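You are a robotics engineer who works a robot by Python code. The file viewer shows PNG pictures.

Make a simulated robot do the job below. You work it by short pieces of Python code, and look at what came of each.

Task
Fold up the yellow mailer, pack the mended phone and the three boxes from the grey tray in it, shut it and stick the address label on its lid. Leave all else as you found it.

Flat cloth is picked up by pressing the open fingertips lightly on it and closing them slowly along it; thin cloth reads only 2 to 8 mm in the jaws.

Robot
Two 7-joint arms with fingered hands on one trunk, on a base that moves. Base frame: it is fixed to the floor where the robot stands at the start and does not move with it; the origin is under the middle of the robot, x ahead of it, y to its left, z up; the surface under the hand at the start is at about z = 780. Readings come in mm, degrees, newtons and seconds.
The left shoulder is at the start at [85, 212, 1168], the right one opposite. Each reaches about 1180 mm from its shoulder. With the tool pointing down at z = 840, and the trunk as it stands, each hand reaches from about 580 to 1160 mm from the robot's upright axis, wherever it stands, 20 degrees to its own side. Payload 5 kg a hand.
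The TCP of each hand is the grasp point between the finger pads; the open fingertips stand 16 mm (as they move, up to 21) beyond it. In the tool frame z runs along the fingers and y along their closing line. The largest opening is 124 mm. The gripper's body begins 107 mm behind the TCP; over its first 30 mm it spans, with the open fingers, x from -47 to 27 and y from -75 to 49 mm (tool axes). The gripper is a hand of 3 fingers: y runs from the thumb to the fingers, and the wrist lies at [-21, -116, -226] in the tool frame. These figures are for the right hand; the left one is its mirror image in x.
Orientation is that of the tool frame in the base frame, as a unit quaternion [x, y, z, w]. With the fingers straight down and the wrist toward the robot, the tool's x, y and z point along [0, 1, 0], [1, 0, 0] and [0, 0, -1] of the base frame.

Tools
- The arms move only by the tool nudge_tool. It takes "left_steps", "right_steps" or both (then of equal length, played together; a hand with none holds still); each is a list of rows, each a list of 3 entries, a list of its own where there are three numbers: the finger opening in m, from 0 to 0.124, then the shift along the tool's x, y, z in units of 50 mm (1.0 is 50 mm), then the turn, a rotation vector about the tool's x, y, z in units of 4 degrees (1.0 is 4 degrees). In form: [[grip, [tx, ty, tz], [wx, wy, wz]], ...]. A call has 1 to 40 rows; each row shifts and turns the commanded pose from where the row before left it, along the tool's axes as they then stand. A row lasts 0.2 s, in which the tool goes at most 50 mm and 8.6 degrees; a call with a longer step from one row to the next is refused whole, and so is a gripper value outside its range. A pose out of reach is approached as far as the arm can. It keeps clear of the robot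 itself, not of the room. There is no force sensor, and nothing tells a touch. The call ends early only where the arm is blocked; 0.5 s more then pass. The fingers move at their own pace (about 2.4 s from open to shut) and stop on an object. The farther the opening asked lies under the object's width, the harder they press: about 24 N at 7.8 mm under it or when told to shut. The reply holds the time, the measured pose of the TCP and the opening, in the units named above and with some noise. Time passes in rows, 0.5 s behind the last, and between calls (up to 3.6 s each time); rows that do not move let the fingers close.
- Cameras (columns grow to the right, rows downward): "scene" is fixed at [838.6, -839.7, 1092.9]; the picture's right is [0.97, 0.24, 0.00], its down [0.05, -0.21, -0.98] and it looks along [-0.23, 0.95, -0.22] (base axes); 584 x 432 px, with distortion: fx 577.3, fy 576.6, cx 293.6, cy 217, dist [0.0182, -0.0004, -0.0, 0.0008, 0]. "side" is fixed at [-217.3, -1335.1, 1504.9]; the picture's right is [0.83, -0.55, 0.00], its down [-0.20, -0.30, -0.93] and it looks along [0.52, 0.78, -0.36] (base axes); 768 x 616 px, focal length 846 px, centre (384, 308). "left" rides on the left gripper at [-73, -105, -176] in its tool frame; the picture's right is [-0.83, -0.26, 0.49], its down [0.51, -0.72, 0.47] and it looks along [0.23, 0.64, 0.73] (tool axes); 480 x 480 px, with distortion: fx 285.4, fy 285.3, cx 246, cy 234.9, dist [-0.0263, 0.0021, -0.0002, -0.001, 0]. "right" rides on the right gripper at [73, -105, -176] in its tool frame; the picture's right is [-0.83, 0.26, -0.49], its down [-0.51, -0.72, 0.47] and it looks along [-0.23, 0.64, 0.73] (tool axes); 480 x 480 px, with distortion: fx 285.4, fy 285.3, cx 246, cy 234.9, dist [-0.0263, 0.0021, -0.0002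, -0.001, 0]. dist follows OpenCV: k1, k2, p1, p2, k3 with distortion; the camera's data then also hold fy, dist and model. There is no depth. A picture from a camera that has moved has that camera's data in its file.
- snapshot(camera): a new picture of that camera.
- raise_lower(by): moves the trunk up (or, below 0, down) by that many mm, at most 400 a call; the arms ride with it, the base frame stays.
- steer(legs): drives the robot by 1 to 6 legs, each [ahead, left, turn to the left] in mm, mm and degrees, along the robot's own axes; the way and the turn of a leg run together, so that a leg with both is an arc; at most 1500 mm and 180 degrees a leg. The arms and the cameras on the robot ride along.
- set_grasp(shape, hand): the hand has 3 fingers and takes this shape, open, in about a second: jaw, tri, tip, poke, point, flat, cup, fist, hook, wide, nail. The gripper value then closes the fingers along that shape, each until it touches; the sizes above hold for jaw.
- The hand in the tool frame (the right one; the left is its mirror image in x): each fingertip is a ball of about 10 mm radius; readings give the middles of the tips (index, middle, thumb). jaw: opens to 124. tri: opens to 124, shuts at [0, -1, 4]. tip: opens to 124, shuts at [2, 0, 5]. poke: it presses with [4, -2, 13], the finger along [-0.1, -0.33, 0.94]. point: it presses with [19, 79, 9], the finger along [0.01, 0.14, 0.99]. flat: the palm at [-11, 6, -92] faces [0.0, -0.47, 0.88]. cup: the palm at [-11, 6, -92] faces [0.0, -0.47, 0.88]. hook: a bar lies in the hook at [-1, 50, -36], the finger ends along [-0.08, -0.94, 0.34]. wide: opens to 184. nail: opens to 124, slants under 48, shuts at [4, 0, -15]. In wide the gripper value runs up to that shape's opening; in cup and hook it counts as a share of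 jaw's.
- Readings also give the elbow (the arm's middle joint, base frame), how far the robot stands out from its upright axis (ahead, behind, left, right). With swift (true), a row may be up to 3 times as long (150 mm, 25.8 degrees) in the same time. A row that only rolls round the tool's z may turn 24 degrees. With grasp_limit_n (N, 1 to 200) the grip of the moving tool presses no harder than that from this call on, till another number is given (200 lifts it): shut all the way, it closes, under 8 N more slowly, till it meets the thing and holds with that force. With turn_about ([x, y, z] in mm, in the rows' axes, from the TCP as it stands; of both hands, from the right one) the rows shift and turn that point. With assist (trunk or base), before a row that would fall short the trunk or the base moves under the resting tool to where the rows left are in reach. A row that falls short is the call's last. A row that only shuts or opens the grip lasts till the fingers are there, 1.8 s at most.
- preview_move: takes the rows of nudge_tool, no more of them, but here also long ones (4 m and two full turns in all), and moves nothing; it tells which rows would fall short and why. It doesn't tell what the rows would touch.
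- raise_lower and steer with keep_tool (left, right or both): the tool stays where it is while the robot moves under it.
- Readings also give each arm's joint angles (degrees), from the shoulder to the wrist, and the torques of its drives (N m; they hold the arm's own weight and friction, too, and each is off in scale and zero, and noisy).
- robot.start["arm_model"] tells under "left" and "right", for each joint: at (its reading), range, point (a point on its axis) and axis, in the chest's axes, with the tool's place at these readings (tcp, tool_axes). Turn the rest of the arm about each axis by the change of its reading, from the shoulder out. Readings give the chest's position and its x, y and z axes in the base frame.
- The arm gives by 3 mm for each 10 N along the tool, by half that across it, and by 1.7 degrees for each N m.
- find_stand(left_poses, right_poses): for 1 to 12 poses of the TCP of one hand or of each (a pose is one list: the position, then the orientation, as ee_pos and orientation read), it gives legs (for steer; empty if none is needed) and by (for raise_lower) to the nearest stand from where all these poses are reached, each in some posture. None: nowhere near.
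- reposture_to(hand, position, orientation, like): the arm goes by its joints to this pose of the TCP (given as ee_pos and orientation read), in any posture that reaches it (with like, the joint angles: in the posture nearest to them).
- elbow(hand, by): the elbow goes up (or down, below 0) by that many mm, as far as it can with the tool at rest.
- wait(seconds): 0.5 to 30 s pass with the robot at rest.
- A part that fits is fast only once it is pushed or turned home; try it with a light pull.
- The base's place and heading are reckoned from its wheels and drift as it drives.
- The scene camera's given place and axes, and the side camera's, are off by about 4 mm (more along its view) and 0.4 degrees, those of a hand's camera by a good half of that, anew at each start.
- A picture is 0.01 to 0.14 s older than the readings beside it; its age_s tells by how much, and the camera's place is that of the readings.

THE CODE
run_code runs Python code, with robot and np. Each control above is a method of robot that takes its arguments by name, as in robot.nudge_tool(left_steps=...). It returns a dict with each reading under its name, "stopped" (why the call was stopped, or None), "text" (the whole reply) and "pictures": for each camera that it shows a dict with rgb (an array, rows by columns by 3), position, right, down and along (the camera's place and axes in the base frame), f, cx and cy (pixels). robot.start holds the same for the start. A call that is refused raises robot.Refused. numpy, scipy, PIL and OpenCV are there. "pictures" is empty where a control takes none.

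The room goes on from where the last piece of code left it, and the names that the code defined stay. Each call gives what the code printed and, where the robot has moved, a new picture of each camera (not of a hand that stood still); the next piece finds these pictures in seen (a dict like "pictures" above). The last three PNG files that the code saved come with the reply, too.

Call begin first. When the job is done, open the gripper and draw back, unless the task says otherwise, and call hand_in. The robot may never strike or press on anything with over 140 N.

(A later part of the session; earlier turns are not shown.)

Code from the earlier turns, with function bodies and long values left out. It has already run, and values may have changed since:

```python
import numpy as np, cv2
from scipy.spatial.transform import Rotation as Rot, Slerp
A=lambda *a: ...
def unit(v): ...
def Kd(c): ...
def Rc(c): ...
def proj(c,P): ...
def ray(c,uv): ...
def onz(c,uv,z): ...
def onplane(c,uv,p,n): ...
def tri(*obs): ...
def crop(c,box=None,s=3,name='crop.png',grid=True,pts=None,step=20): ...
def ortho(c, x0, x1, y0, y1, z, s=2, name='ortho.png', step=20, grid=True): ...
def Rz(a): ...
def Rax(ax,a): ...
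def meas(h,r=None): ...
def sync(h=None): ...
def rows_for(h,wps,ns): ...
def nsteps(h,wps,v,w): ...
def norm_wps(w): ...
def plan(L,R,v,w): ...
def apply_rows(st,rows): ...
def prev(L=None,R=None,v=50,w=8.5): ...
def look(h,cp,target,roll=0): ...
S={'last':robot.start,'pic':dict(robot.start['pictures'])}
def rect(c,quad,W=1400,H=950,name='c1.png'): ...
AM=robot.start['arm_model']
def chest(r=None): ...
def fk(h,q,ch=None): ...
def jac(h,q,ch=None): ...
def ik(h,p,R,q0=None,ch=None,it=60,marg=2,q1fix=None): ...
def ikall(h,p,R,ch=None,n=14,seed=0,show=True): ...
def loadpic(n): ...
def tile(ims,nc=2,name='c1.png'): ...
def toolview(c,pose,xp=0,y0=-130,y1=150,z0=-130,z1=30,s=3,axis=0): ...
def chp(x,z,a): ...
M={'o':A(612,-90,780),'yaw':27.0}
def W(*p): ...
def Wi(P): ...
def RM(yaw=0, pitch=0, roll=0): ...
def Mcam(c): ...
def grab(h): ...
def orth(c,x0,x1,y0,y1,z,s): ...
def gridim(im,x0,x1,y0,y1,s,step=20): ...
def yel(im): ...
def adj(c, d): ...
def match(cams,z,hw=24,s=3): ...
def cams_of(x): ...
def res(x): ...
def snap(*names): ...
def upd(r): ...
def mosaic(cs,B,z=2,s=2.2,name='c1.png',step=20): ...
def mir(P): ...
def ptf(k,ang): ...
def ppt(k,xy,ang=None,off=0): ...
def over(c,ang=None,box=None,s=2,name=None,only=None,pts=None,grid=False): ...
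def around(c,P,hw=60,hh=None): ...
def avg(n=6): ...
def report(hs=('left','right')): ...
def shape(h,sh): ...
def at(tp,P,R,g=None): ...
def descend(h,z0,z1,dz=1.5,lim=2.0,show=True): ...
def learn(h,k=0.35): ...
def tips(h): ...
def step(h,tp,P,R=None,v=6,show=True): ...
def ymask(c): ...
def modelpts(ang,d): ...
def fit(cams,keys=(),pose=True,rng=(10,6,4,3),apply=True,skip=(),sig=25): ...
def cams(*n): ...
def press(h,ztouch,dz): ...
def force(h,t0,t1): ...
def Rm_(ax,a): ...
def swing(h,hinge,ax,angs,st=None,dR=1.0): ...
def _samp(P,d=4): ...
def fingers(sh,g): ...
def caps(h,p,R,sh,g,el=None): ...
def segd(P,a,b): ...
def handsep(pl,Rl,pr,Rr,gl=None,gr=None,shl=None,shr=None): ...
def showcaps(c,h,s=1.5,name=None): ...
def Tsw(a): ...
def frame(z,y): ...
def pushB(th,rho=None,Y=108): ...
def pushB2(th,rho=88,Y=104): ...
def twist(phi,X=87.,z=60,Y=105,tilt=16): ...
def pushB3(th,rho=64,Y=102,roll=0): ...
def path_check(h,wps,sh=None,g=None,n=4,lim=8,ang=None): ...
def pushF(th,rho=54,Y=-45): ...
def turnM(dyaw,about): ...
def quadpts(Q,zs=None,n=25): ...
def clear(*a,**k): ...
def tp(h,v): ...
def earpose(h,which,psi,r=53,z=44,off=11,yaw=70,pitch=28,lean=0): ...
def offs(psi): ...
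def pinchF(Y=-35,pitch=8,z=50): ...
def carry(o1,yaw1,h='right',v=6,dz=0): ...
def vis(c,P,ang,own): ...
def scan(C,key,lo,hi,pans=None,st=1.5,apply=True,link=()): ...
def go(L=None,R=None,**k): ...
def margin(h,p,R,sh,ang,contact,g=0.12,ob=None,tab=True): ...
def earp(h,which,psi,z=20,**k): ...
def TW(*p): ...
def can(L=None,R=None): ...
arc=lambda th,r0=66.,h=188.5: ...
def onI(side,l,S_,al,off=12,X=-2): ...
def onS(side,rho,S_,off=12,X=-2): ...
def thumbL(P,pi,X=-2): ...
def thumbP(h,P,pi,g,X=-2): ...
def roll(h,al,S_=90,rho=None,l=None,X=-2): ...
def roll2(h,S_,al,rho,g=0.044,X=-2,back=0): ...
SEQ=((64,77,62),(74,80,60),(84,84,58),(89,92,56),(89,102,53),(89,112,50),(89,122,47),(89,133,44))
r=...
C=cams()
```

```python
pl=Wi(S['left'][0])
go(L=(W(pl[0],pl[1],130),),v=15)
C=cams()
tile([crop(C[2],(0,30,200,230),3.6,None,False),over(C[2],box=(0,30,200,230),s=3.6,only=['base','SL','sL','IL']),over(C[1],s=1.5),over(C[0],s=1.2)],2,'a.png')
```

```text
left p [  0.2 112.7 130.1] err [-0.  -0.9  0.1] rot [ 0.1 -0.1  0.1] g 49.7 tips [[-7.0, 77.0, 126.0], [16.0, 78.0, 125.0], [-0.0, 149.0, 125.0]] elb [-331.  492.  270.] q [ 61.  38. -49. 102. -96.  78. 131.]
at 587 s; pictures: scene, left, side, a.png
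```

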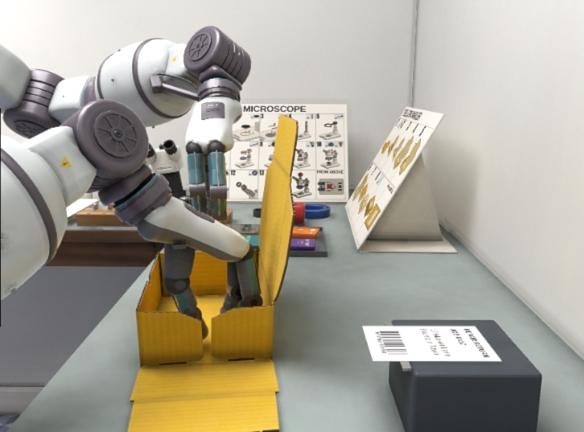

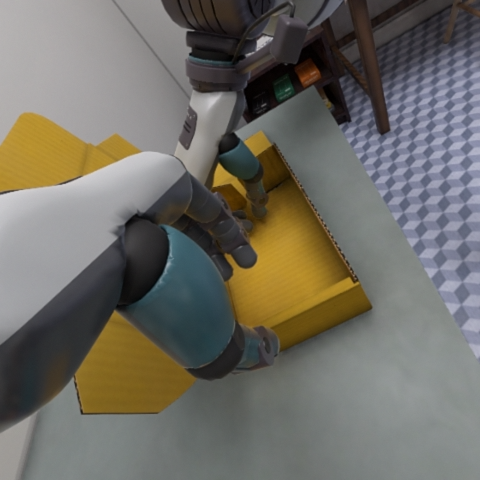

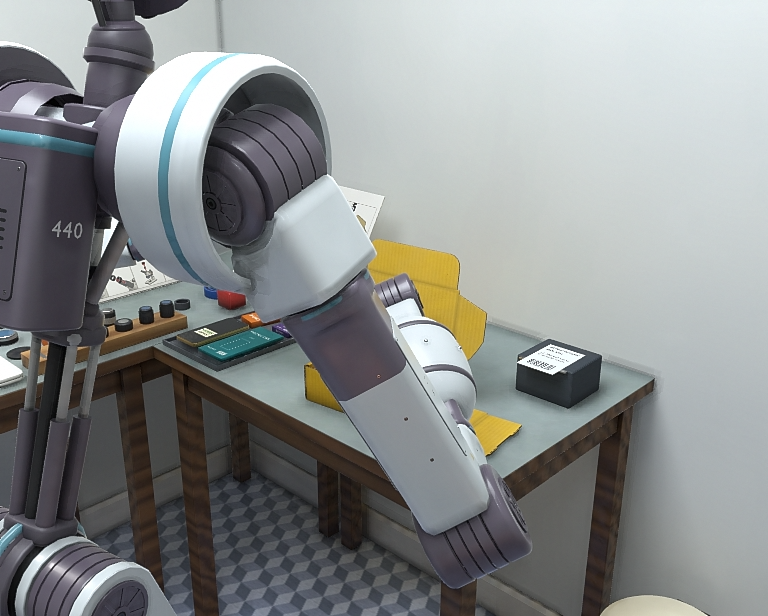

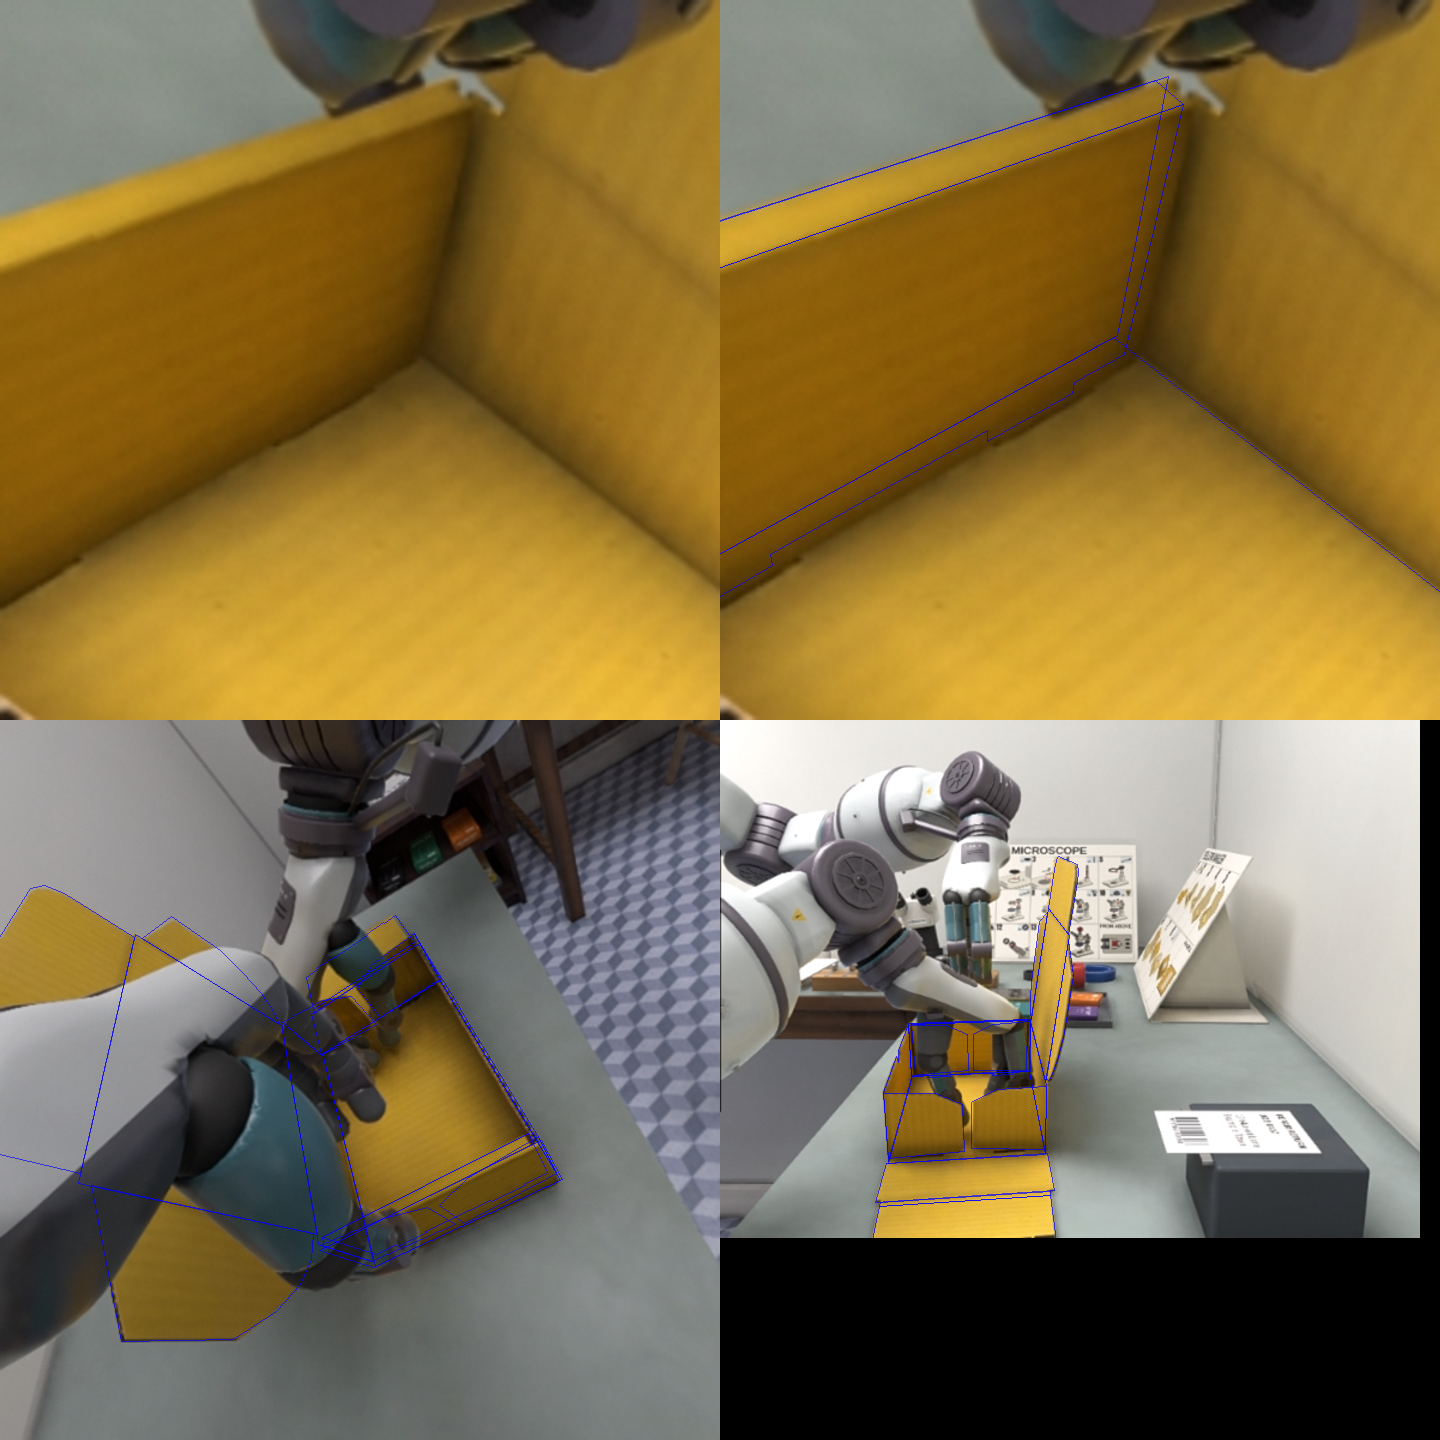

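```python
print(AM['left']['range']); print(AM['right']['range'])
def Ti(P): return (A(P)-A(590,-130,780))@Rz(12.3)
print('M in T',Ti(M['o']),M['yaw']-12.3,'flap edge',Ti(W(-69,-258.5,0)),Ti(W(69,-258.5,0)))
print('robot in M',Wi(A(3.2,-389.7,780)))
print('holder'); ikall('left',W(2,64,15),RM(-8,0))
print(can(L=[(W(0,64,160),RM(-50,0)),(W(0,64,160),RM(-8,0)),(W(0,64,18),RM(-8,0))]))
for s in SEQ[::3]+SEQ[-1:]:
    w=roll2('right',*s)[0]; print(s); ikall('right',w[0],w[1])
for S_ in (27,60,89):
    w=thumbP('right',onS('R',56,S_),46,0.06); print(S_); ikall('right',w[0],w[1])
    for al in (0,25,50): clear('right',w[0],w[1],'jaw',0.06,{'SR':S_,'sR':al/2,'IR':al/2},el=None)
```

```text
[[-66.0, 170.0], [-23.0, 147.0], [-147.0, 147.0], [2.0, 144.0], [-164.0, 164.0], [-115.0, 115.0], [-172.0, 172.0]]
[[-66.0, 170.0], [-23.0, 147.0], [-147.0, 147.0], [2.0, 144.0], [-164.0, 164.0], [-115.0, 115.0], [-172.0, 172.0]]
M in T [-36.2 -11.4   0. ] 8.779175675167693 flap edge [ -64.9 -277.4    0. ] [  71.5 -256.3    0. ]
robot in M [-603.5  -25.5    0. ]
holder
  q [ 24.   3. -21. 113.   0. -80.   8.] elb [  10. -130.  853.]
  q [ 19. -21.  -3. 113. -10. -78. -19.] elb [  59. -312.  879.]
  q [ 58.  37. -70. 113.  19. -71.  58.] elb [  65.  173. 1023.]
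left hand would fall short: row 9, 10 (row 9: joint 5, 7 at its end (1 is at the shoulder); short by 2.0 mm and 9.0 degrees; another posture of the arm reaches the last pose; with assist the robot looks for a place from which the rows are in reach)
left fingertips at the last pose, as now bent (base frame): [[569.0, -88.0, 793.0], [564.0, -65.0, 793.0], [498.0, -97.0, 794.0]]
False
(64, 77, 62)
  q [  31.   -0.   28.   84.   92. -111.  -81.] elb [ 274. -505.  868.]
  q [  31.   43.  -28.   84.  146.  -69. -103.] elb [ 386. -784.  984.]
  q [  86.   56. -117.   84.   26.   66.   34.] elb [ 551. -766. 1200.]
(89, 92, 56)
  q [  29.    8.   10.   99.   74. -101.  -71.] elb [ 284. -560.  868.]
  q [ 36.  44. -29.  99. 106. -62. -71.] elb [ 409. -776.  996.]
  q [ 114.   48. -143.   99.   27.   35.   38.] elb [ 594. -707. 1333.]
(89, 122, 47)
  q [  31.    2.    9.  103.   53. -110.  -71.] elb [ 276. -507.  868.]
  q [ 38.  40. -29. 103.  85. -70. -56.] elb [ 417. -744.  983.]
  q [  96.   56. -111.  103.  -50.   28.  107.] elb [ 568. -756. 1250.]
(89, 133, 44)
  q [  32.   -0.    7.  104.   42. -112.  -72.] elb [ 274. -488.  870.]
  q [ 39.  36. -28. 104.  73. -79. -51.] elb [ 413. -712.  964.]
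  q [ 73.  54. -79. 104. -85.  46. 133.] elb [ 535. -764. 1155.]
27
  q [  30.    4.   23.   87.   84. -108.  -82.] elb [ 274. -534.  866.]
  q [ 31.  44. -27.  87. 131. -66. -95.] elb [ 386. -788.  986.]
  q [  90.   56. -121.   87. -161.  -55. -142.] elb [ 556. -768. 1219.]
right [  -2. -145.   48.] th0-IR:-20 th1-IR:-11 th2-SR:0 ix2-eFR:5 md2-eBR:5 
right [  -2. -145.   48.] th0-IR:-1 th1-IR:4 th2-SR:0 ix2-eFR:5 md2-eBR:5 
right [  -2. -145.   48.] palm-IR:15 th1-IR:5 th2-SR:0 ix2-eFR:5 md2-eBR:5 
60
  q [  30.    3.   22.   91.   85. -107.  -79.] elb [ 272. -527.  865.]
  q [ 31.  44. -25.  91. 129. -65. -91.] elb [ 386. -786.  985.]
  q [  93.   57. -122.   91.   20.   52.   39.] elb [ 558. -770. 1236.]
right [  -2. -128.   76.] th2-SR:0 
right [  -2. -128.   76.] th2-SR:0 
right [  -2. -128.   76.] th2-SR:0 ix0-IR:4 ix1-IR:1 ix2-IR:14 md1-IR:15 
89
  q [  30.    2.   20.   93.   84. -105.  -77.] elb [ 267. -518.  865.]
  q [ 31.  42. -25.  93. 126. -63. -88.] elb [ 385. -774.  976.]
  q [  96.   55. -123.   93.   22.   49.   38.] elb [ 565. -759. 1244.]
right [  -2. -103.   89.] th2-SR:0 ix0-IR:11 ix1-IR:13 
right [  -2. -103.   89.] th2-SR:0 ix0-IR:12 ix1-IR:-6 ix2-IR:-2 md1-IR:4 md2-IR:8 
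right [  -2. -103.   89.] th2-SR:0 ix1-IR:10 ix2-IR:-10 md1-IR:4 md2-IR:-9
at 587 s; pictures: scene, side
```

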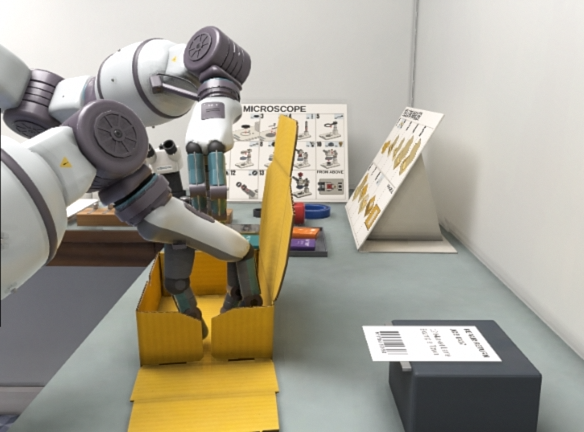

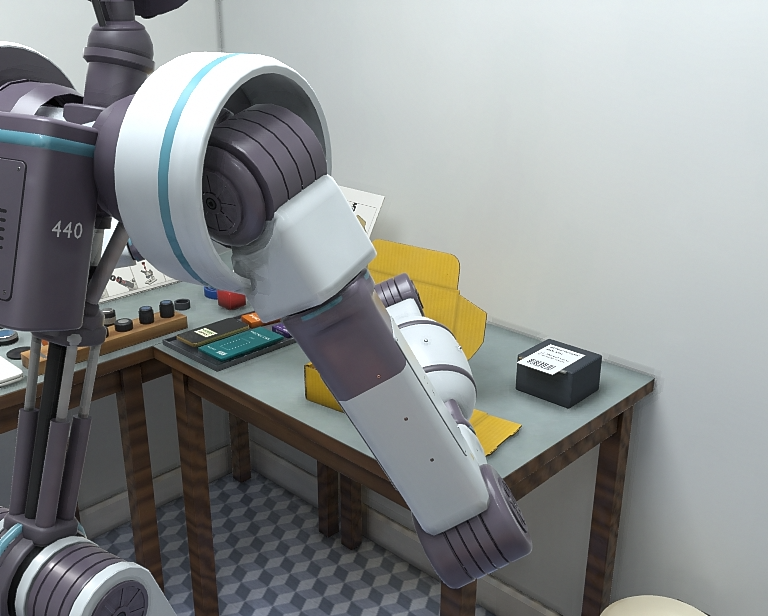

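```python
pR=Wi(S['right'][0])
wr=[(W(pR[0]-6,pR[1],30),),(W(pR[0]-10,pR[1],130),),(W(-60,-260,170),RM(30,10))]
path_check('right',wr); print(can(R=wr))
go(R=wr,v=20)
C=cams(); fit(C,['lid','B','F'],skip=('sL','IL'))
# feasibility with shifted box
M0=dict(M); M['o']=M0['o']+Rz(12.3)@A(0,-88,0)
ww=[(W(-60,-260,170),RM(60,20)),thumbP('right',(-262,30),40,0.06),thumbP('right',(-250,-14),40,0.06),thumbP('right',(-250,17),46,0.06)]+[thumbP('right',onS('R',56,s),46,0.06) for s in (27,60,89)]+[roll2('right',*s)[0] for s in SEQ]
print(can(R=ww))
q=None
for w in ww:
    q,e,el=ik('right',w[0],w[1],q); print(q.round(0),round(e),el.round(0),'wrist T',Ti(w[0]+w[1]@A(-21,-116,-226)).round(0))
M.update(M0)
tile([over(c,s=1.5) for c in C],2,'a.png')
```

```text
True
right p [ -60.2 -261.4  171.3] err [-0.2 -1.4  1.3] rot [ 0.1 -0.1  0.2] g 6.5 tips [[-52.0, -246.0, 169.0], [-42.0, -269.0, 169.0], [-71.0, -268.0, 165.0]] elb [-513. -645.  306.] q [  4.  60.   0. 136.  46. -55.  18.]
fit d [-1.3 -0.1  0.2] {'lid': (-5.7, 5), 'B': (87.4, 0), 'F': (90.6, 106)} n 561 inl 0.83
True
[-19.  69.  22. 120. 112. -41. -56.] 0 [ 287. -988. 1180.] wrist T [-104. -547.  343.]
[ 25.  52. -15.  82. 131. -80. -97.] 0 [ 373. -853. 1032.] wrist T [  54. -558.  158.]
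[  26.   49.  -17.   78.  129.  -80. -101.] 0 [ 371. -834. 1012.] wrist T [  52. -547.  114.]
[  25.   49.  -14.   78.  135.  -83. -101.] 0 [ 369. -836. 1012.] wrist T [  54. -559.  123.]
[ 26.  46. -17.  84. 131. -76. -97.] 0 [ 363. -816.  992.] wrist T [  42. -480.  122.]
[ 26.  46. -17.  88. 131. -73. -94.] 0 [ 366. -821.  997.] wrist T [  39. -464.  149.]
[ 26.  46. -18.  91. 130. -70. -91.] 0 [ 368. -816.  995.] wrist T [  35. -439.  163.]
[  25.   42.  -14.   81.  140.  -81. -100.] 0 [ 353. -799.  973.] wrist T [  43. -485.  100.]
[ 26.  46. -17.  88. 133. -73. -95.] 0 [ 364. -819.  994.] wrist T [  39. -463.  146.]
[ 28.  50. -22.  94. 125. -67. -87.] 0 [ 383. -832. 1019.] wrist T [  34. -432.  190.]
[ 32.  52. -26.  98. 116. -63. -79.] 0 [ 400. -837. 1039.] wrist T [  30. -404.  220.]
[ 33.  53. -29. 100. 112. -62. -75.] 0 [ 409. -837. 1047.] wrist T [  28. -390.  231.]
[ 36.  54. -32. 102. 106. -61. -70.] 0 [ 419. -835. 1055.] wrist T [  25. -374.  242.]
[ 39.  55. -36. 103.  99. -62. -64.] 0 [ 431. -830. 1062.] wrist T [  22. -352.  255.]
[ 43.  54. -41. 105.  89. -64. -56.] 0 [ 448. -818. 1069.] wrist T [  16. -319.  270.]
at 591 s; pictures: scene, right, side, a.png
```

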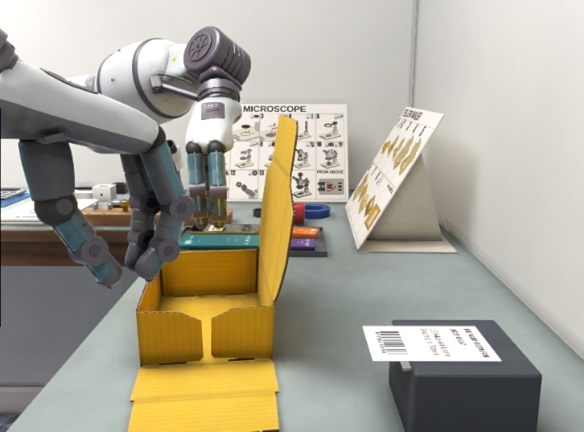

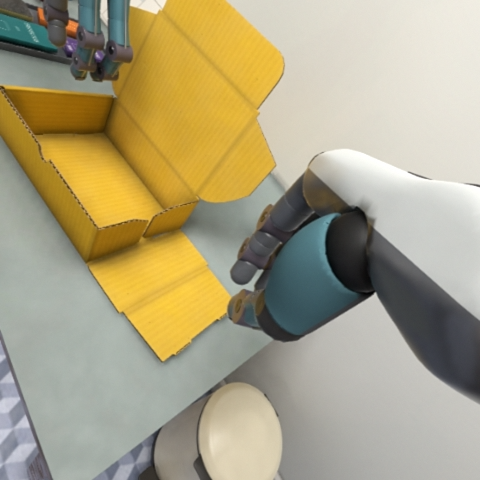

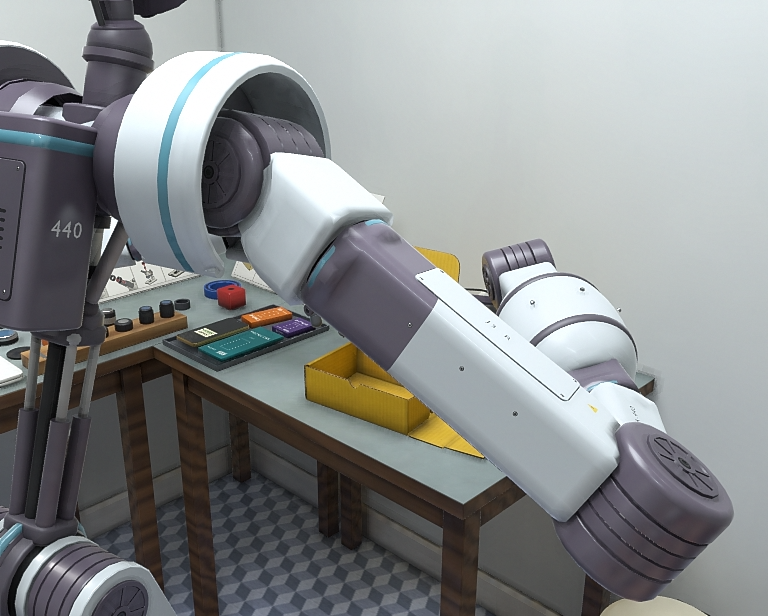

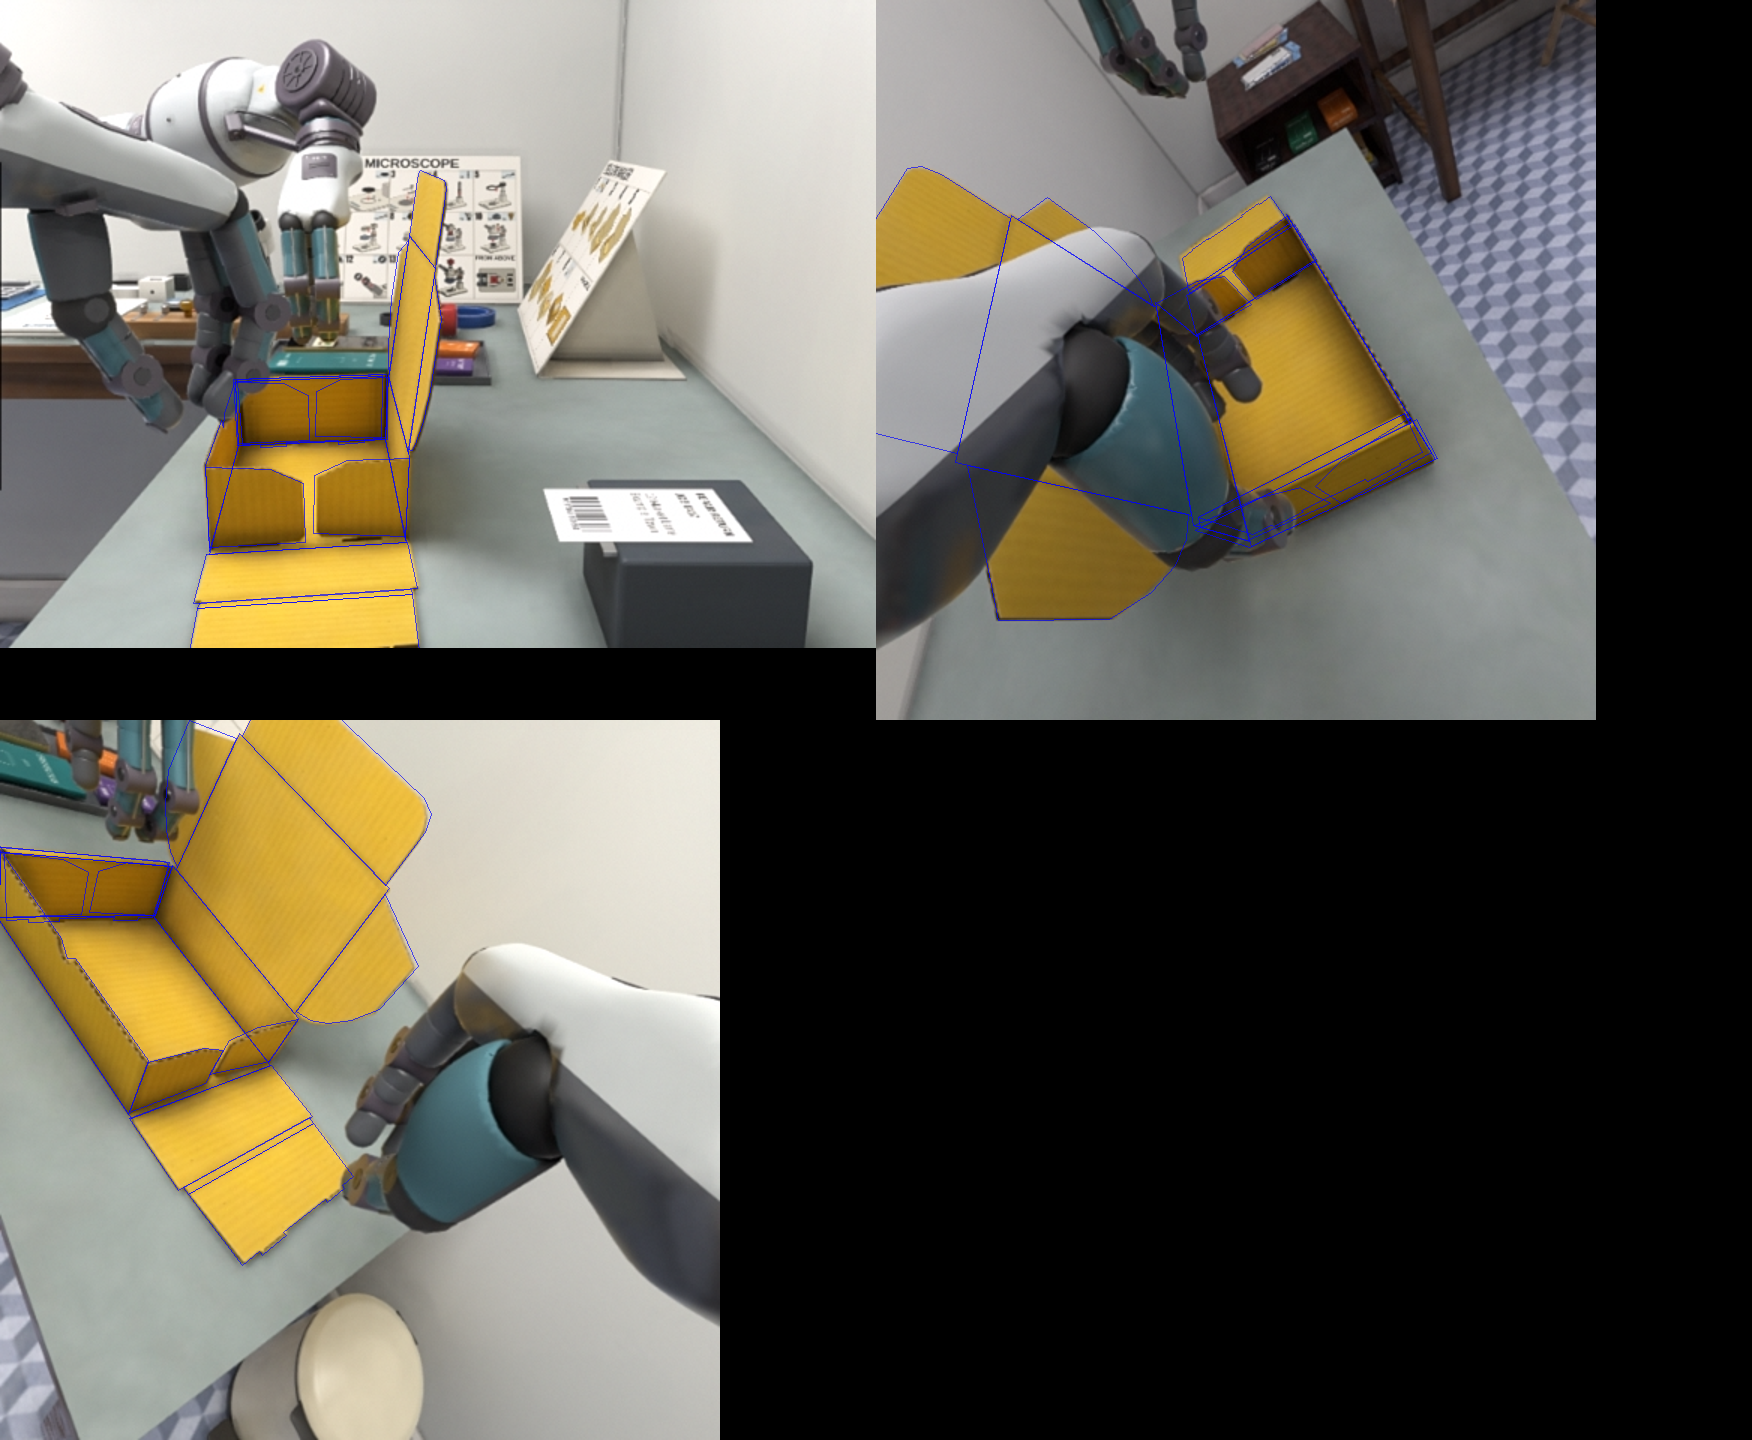

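```python
print(Ti(onz(C[2],[(265,347),(200,399),(110,470)],780)))
go(L=[(W(-2,111.5,100),RM(-90,0),0.04),(W(-2,111.5,40),RM(-90,0),0.04)],v=15,quiet=True)
go(L=(None,None,0.0),quiet=True); upd(robot.wait(seconds=1)); report(['left'])
o1=M['o']+Rz(12.3)@A(0,-88,0)
carry(o1,M['yaw'],'left',v=8)
report(['left'])
go(L=(None,None,0.045),quiet=True)
go(L=(W(-2,111.5,130),),v=15,quiet=True)
C=cams(); fit(C,['lid','B','F'],skip=('sL','IL'))
print('flap edge',Ti(W(-69,-258.5,0)),Ti(W(69,-258.5,0)))
tile([over(c,s=1.5,pts=Wi(np.array([TW(x,-328,0) for x in range(-180,200,30)]))) for c in C],2,'a.png')
```

```text
[[  77.6 -329.9    0. ]
 [ -43.7 -332.4    0. ]
 [-144.8 -334.6    0. ]]
left p [ -3.  111.7  41.1] err [-1.   0.2  1.1] rot [-0.  -0.1 -0.3] g 6.4 tips [[-11.0, 101.0, 37.0], [12.0, 102.0, 37.0], [-3.0, 125.0, 38.0]] elb [-345.  482.  244.] q [ 56.  36. -52.  97. -99.  73. 125.]
left p [ -2.9 112.2  39. ] err [-0.9  0.7 -1. ] rot [-0.1  0.  -0.3] g 6.4 tips [[-11.0, 102.0, 35.0], [12.0, 102.0, 35.0], [-3.0, 126.0, 36.0]] elb [-305.  523.  227.] q [  56.   30.  -55.   99. -105.   72.  133.]
fit d [2.9 2.5 0.4] {'lid': (-7.0, 3), 'B': (88.5, 0), 'F': (89.1, 122)} n 584 inl 0.82
flap edge [ -61.1 -363.     0. ] [  75.1 -340.7    0. ]
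at 602 s; pictures: scene, left, side, a.png
```

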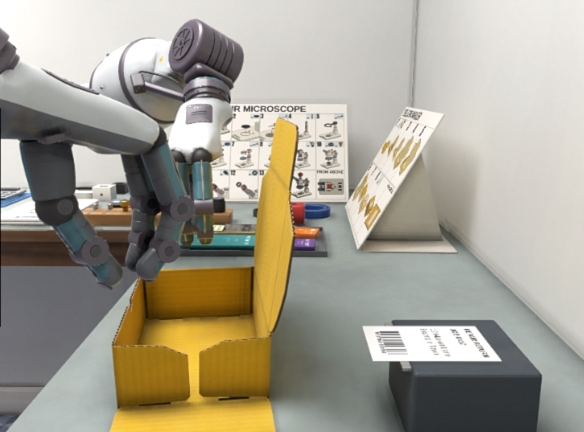

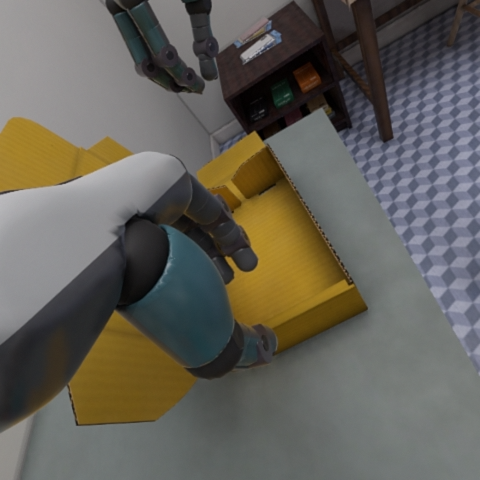

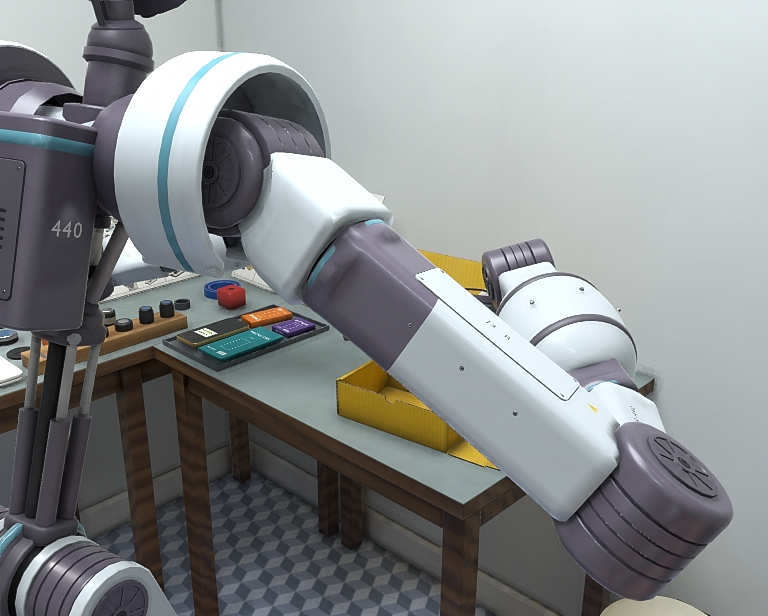

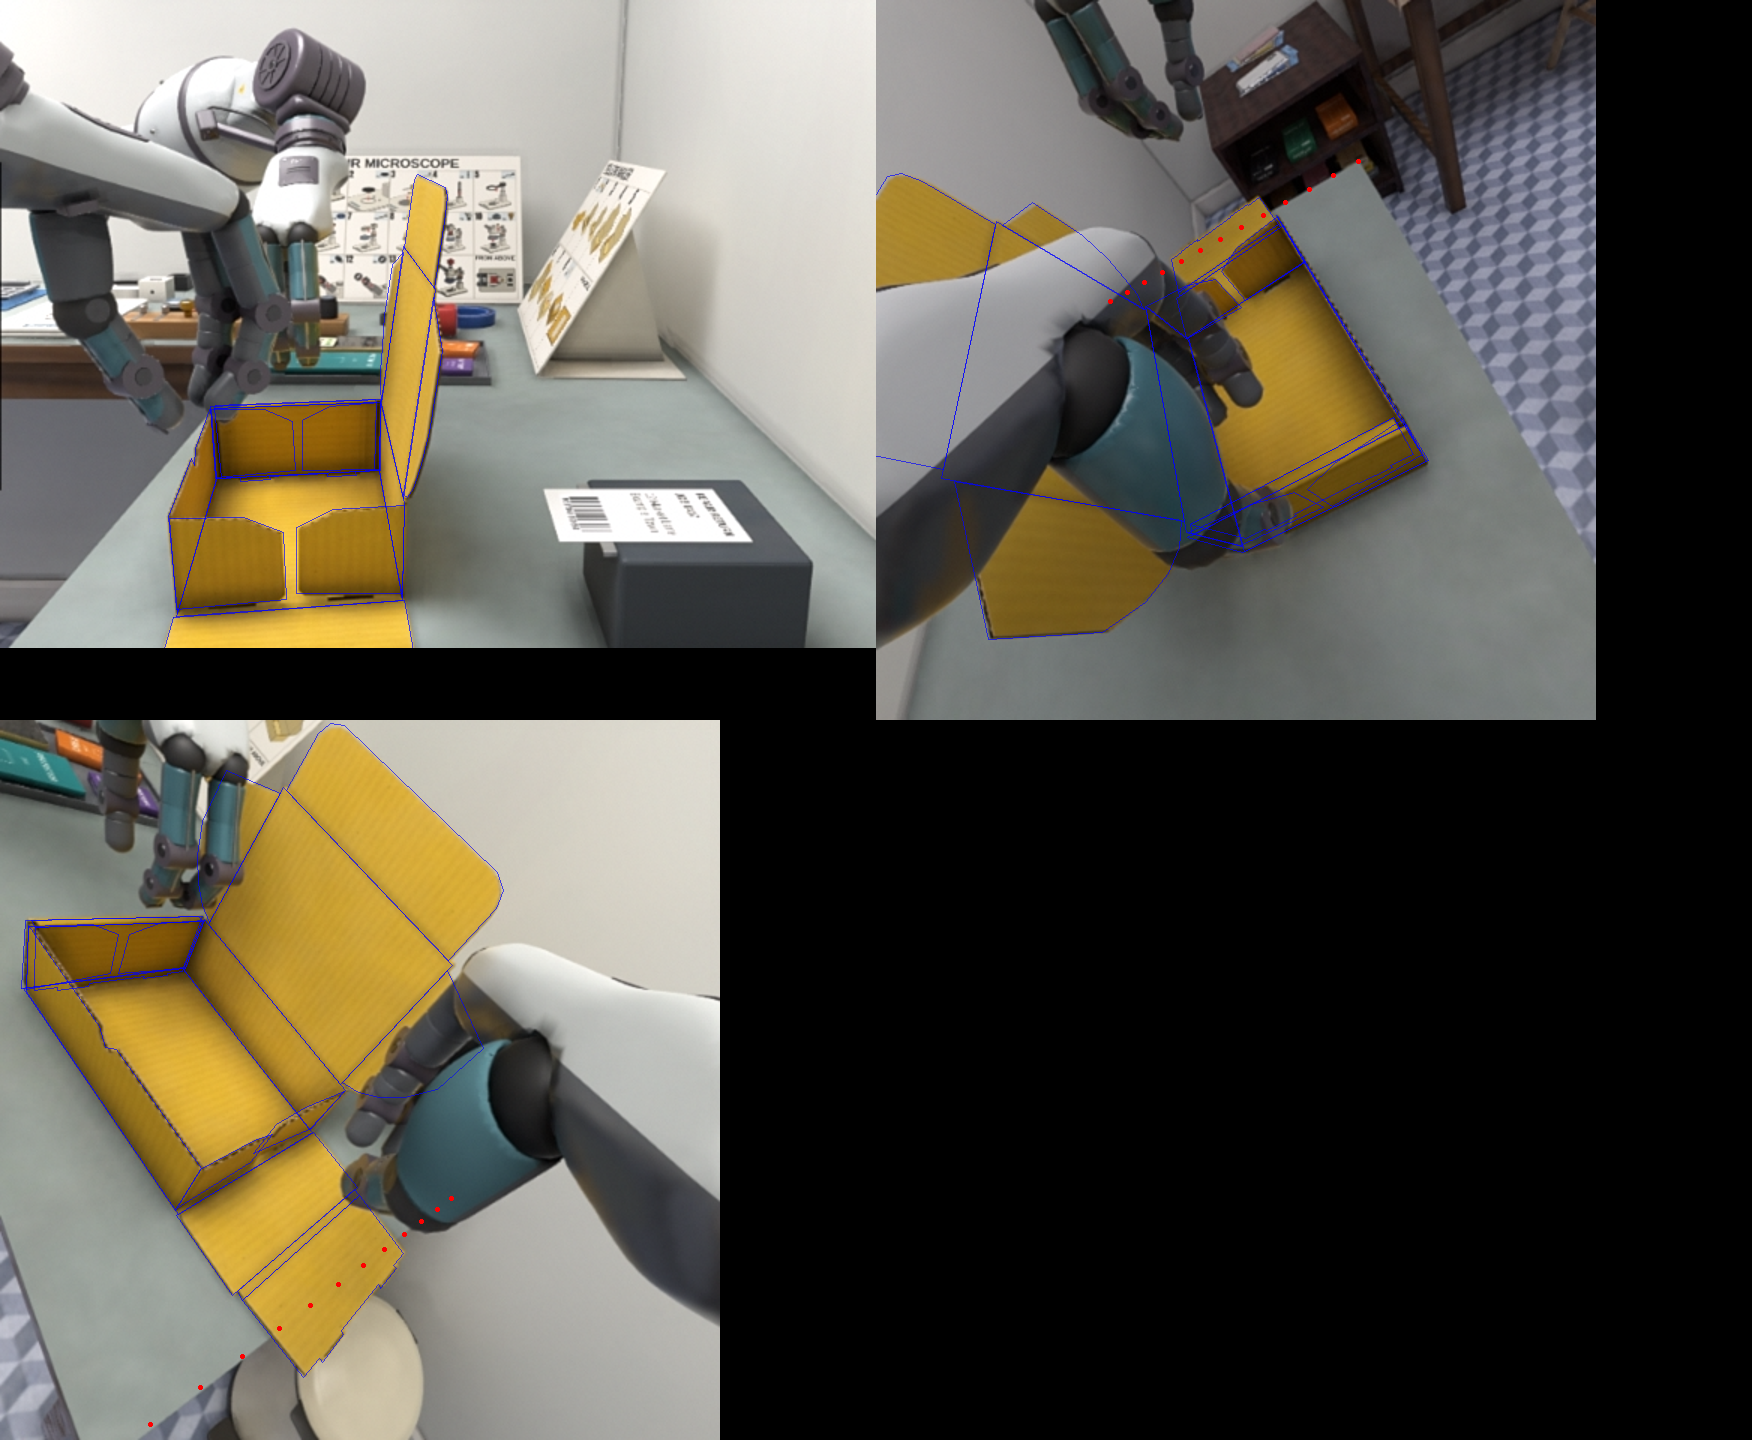

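```python
wl=[(W(-10,120,200),),(W(-60,170,300),RM(-70,10))]
print(can(L=wl)); go(L=wl,v=30)
pt,Rt=W(-60,150,300),RM(-8,5)
q0=A(S['last']['left_joint angles']); q1,e,el=ik('left',pt,Rt,A(45,30,-40,118,10,-80,35)); print(q1,e,el)
for t in np.linspace(0,1,9):
    p,R,pts,_=fk('left',q0+(q1-q0)*t); print(round(t,2),'tcp',Wi(p).round(0),'wrist',Wi(pts[5]).round(0),'elb',pts[3].round(0))
```

```text
True
left p [-59.6 170.7 300. ] err [0.4 0.7 0. ] rot [ 0.1  0.2 -0. ] g 45.6 tips [[-56.0, 137.0, 300.0], [-33.0, 146.0, 301.0], [-70.0, 202.0, 291.0]] elb [-344.  623.  299.] q [ 59.  44. -37. 126. -99.  74. 166.]
[  52.6   22.8  -36.7  139.1   22.6 -112.    40.8] 0.0008706919408366932 [117.2  95.8 974.8]
0.0 tcp [-60. 171. 301.] wrist [-92. 322. 503.] elb [  28.  221. 1078.]
0.12 tcp [-76.  71. 395.] wrist [-102.  301.  502.] elb [  41.  209. 1063.]
0.25 tcp [-79.  29. 510.] wrist [-113.  281.  501.] elb [  53.  195. 1049.]
0.38 tcp [-49.  41. 603.] wrist [-124.  262.  501.] elb [  65.  181. 1035.]
0.5 tcp [  7.  83. 636.] wrist [-136.  245.  503.] elb [  77.  166. 1022.]
0.62 tcp [ 62. 121. 596.] wrist [-149.  229.  505.] elb [  88.  149. 1009.]
0.75 tcp [ 79. 137. 499.] wrist [-163.  215.  507.] elb [ 98. 132. 997.]
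0.88 tcp [ 36. 139. 386.] wrist [-177.  202.  511.] elb [108. 114. 986.]
1.0 tcp [-60. 150. 300.] wrist [-191.  190.  515.] elb [117.  96. 975.]
at 604 s; pictures: scene, left, side
```

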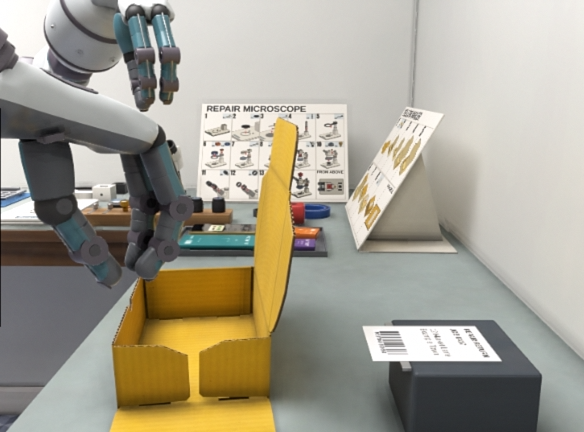

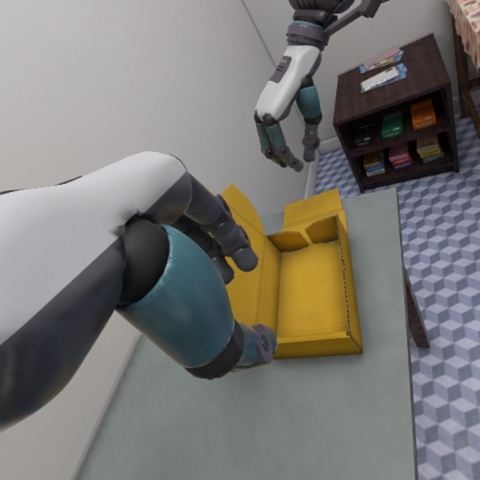

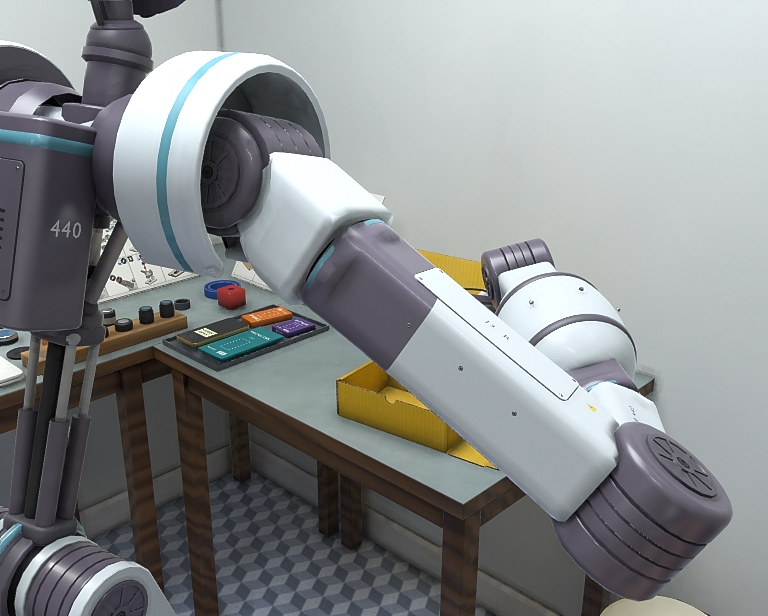

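```python
def repost(h,p,R,like=None):
    kw={} if like is None else dict(like=[float(x) for x in like])
    r=upd(robot.reposture_to(hand=h,position=[float(x) for x in p],orientation=Rot.from_matrix(R).as_quat().tolist(),**kw))
    if r['stopped']: print('STOP',r['stopped'])
    sync(h); report([h]); return not r['stopped']
pt,Rt=W(-50,150,230),RM(-8,10)
q1,e,el=ik('left',pt,Rt,A(50,35,-45,125,15,-85,45)); print(q1,e,el)
for t in (0.3,0.62):
    q=q0+(q1-q0)*t; p,R,pts,_=fk('left',q); print(q.round(0),Wi(p).round(0))
    if not repost('left',p,R,q): break
else: repost('left',pt,Rt,q1)
```

```text
[ 49.3  32.6 -46.7 138.1  15.9 -95.4  48. ] 0.0006992872180424914 [ 48.8 139.6 984.8]
[ 56.  41. -40. 130. -65.  23. 131.] [-81.  27. 490.]
left p [-80.8  26.9 489.4] err [0. 0. 0.] rot [0. 0. 0.] g 45.1 tips [[-87.0, 7.0, 516.0], [-64.0, 14.0, 518.0], [-80.0, 38.0, 457.0]] elb [-333.  640.  329.] q [ 65.  47. -51. 130. -46.  15. 115.]
[ 53.  37. -43. 134. -28. -31.  93.] [ 38.  87. 526.]
left p [ 37.4  87.8 527.5] err [0. 0. 0.] rot [0. 0. 0.] g 45.1 tips [[47.0, 83.0, 560.0], [61.0, 101.0, 551.0], [29.0, 82.0, 495.0]] elb [-247.  629.  627.] q [ 125.   45. -123.  134.  -47.  -70.  151.]
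left p [-49.7 149.9 231. ] err [0. 0. 0.] rot [0. 0. 0.] g 45.1 tips [[-18.0, 137.0, 232.0], [-15.0, 162.0, 232.0], [-82.0, 155.0, 222.0]] elb [-321.  588.  276.] q [ 61.  40. -59. 138.  20. -92.  60.]
at 615 s; pictures: scene, left, side
```

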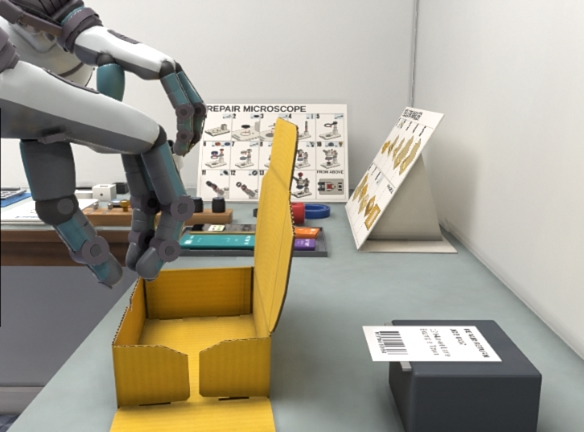

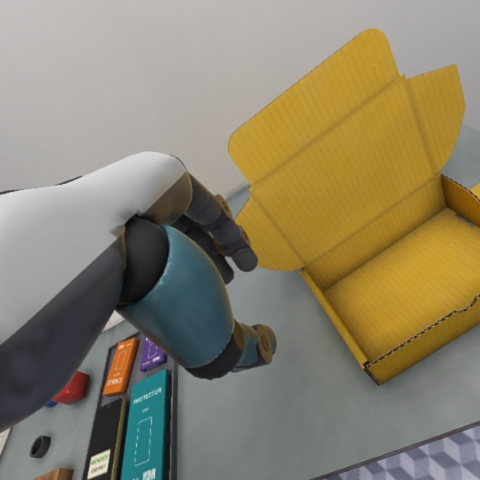

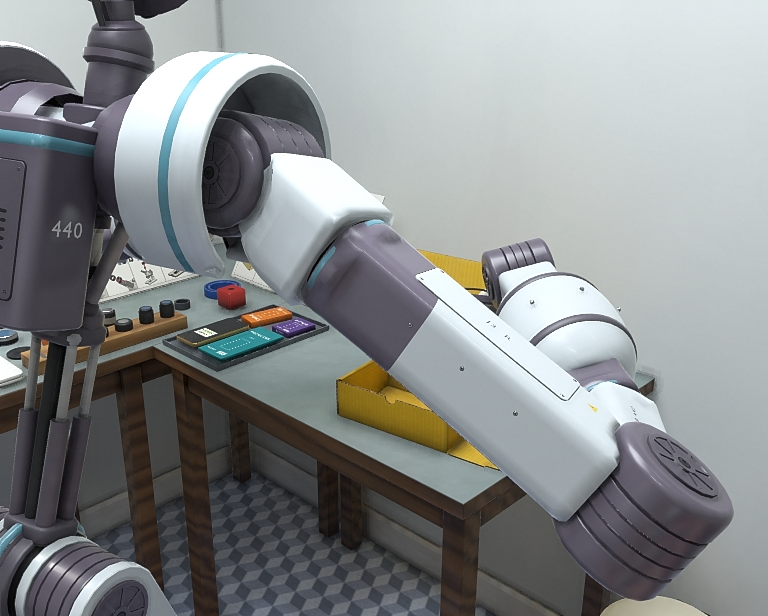

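```python
Lh0=RM(-8,0)
wl=[(W(-10,50,150),Lh0,0.006),(W(-1,45,60),Lh0,0.006)]
path_check('left',wl); print(can(L=wl))
go(L=wl[0],v=20); learn('left'); go(L=wl[1],v=15); learn('left')
press('left',18,8)
wr=[(W(-60,-260,170),RM(60,20),0.06),thumbP('right',(-300,40),40,0.06,-10)]
path_check('right',wr); print(can(R=wr))
go(R=wr,v=25,w=5); learn('right')
C=cams(); fit(C,['lid','B','F'],skip=('sL','IL'))
tile([over(c,s=1.5,pts=Wi(np.array([TW(x,-331,0) for x in range(-180,200,30)]))) for c in C],2,'a.png')
```

```text
True
left p [-10.1  50.8 148.1] err [-0.1  0.8 -1.9] rot [0.3 0.2 0. ] g 6.1 tips [[-1.0, 42.0, 143.0], [5.0, 65.0, 144.0], [-22.0, 52.0, 146.0]] elb [-261.  484.  239.] q [ 62.  25. -65. 121.  21. -94.  59.]
left p [-2.  45.7 60. ] err [-1.   0.7  0. ] rot [0.1 0.1 0. ] g 7.3 tips [[9.0, 36.0, 55.0], [13.0, 59.0, 56.0], [-16.0, 47.0, 57.0]] elb [-289.  479.  212.] q [ 58.  25. -69. 114.  15. -84.  60.]
left p [-1.6 45.5 18.9] err [-0.2  0.2  8.9] rot [-0. -0.  0.] g 7.2 tips [[9.0, 36.0, 14.0], [13.0, 59.0, 14.0], [-16.0, 47.0, 16.0]] elb [-302.  478.  198.] q [ 56.  25. -70. 111.  13. -80.  60.]
 force~ [ 2.5  2.9 19.1] [[-7.9, 11.6, 5.2], [15.1, 12.9, 4.4], [-0.3, -14.1, 3.3]]
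True
right p [  -9.9 -271.9   69.1] err [ 0.1 -0.7 -0.3] rot [ 0.5 -0.1  0.3] g 57.9 tips [[-20.0, -238.0, 92.0], [5.0, -239.0, 91.0], [-10.0, -300.0, 40.0]] elb [-425. -492.  232.] q [ 23.  49.  -6.  79. 127. -87. -96.]
fit d [ 1.1  0.2 -0.4] {'lid': (-9.3, 2), 'B': (90.1, 2), 'F': (88.1, 82)} n 384 inl 0.75
at 624 s; pictures: scene, right, left, side, a.png
```

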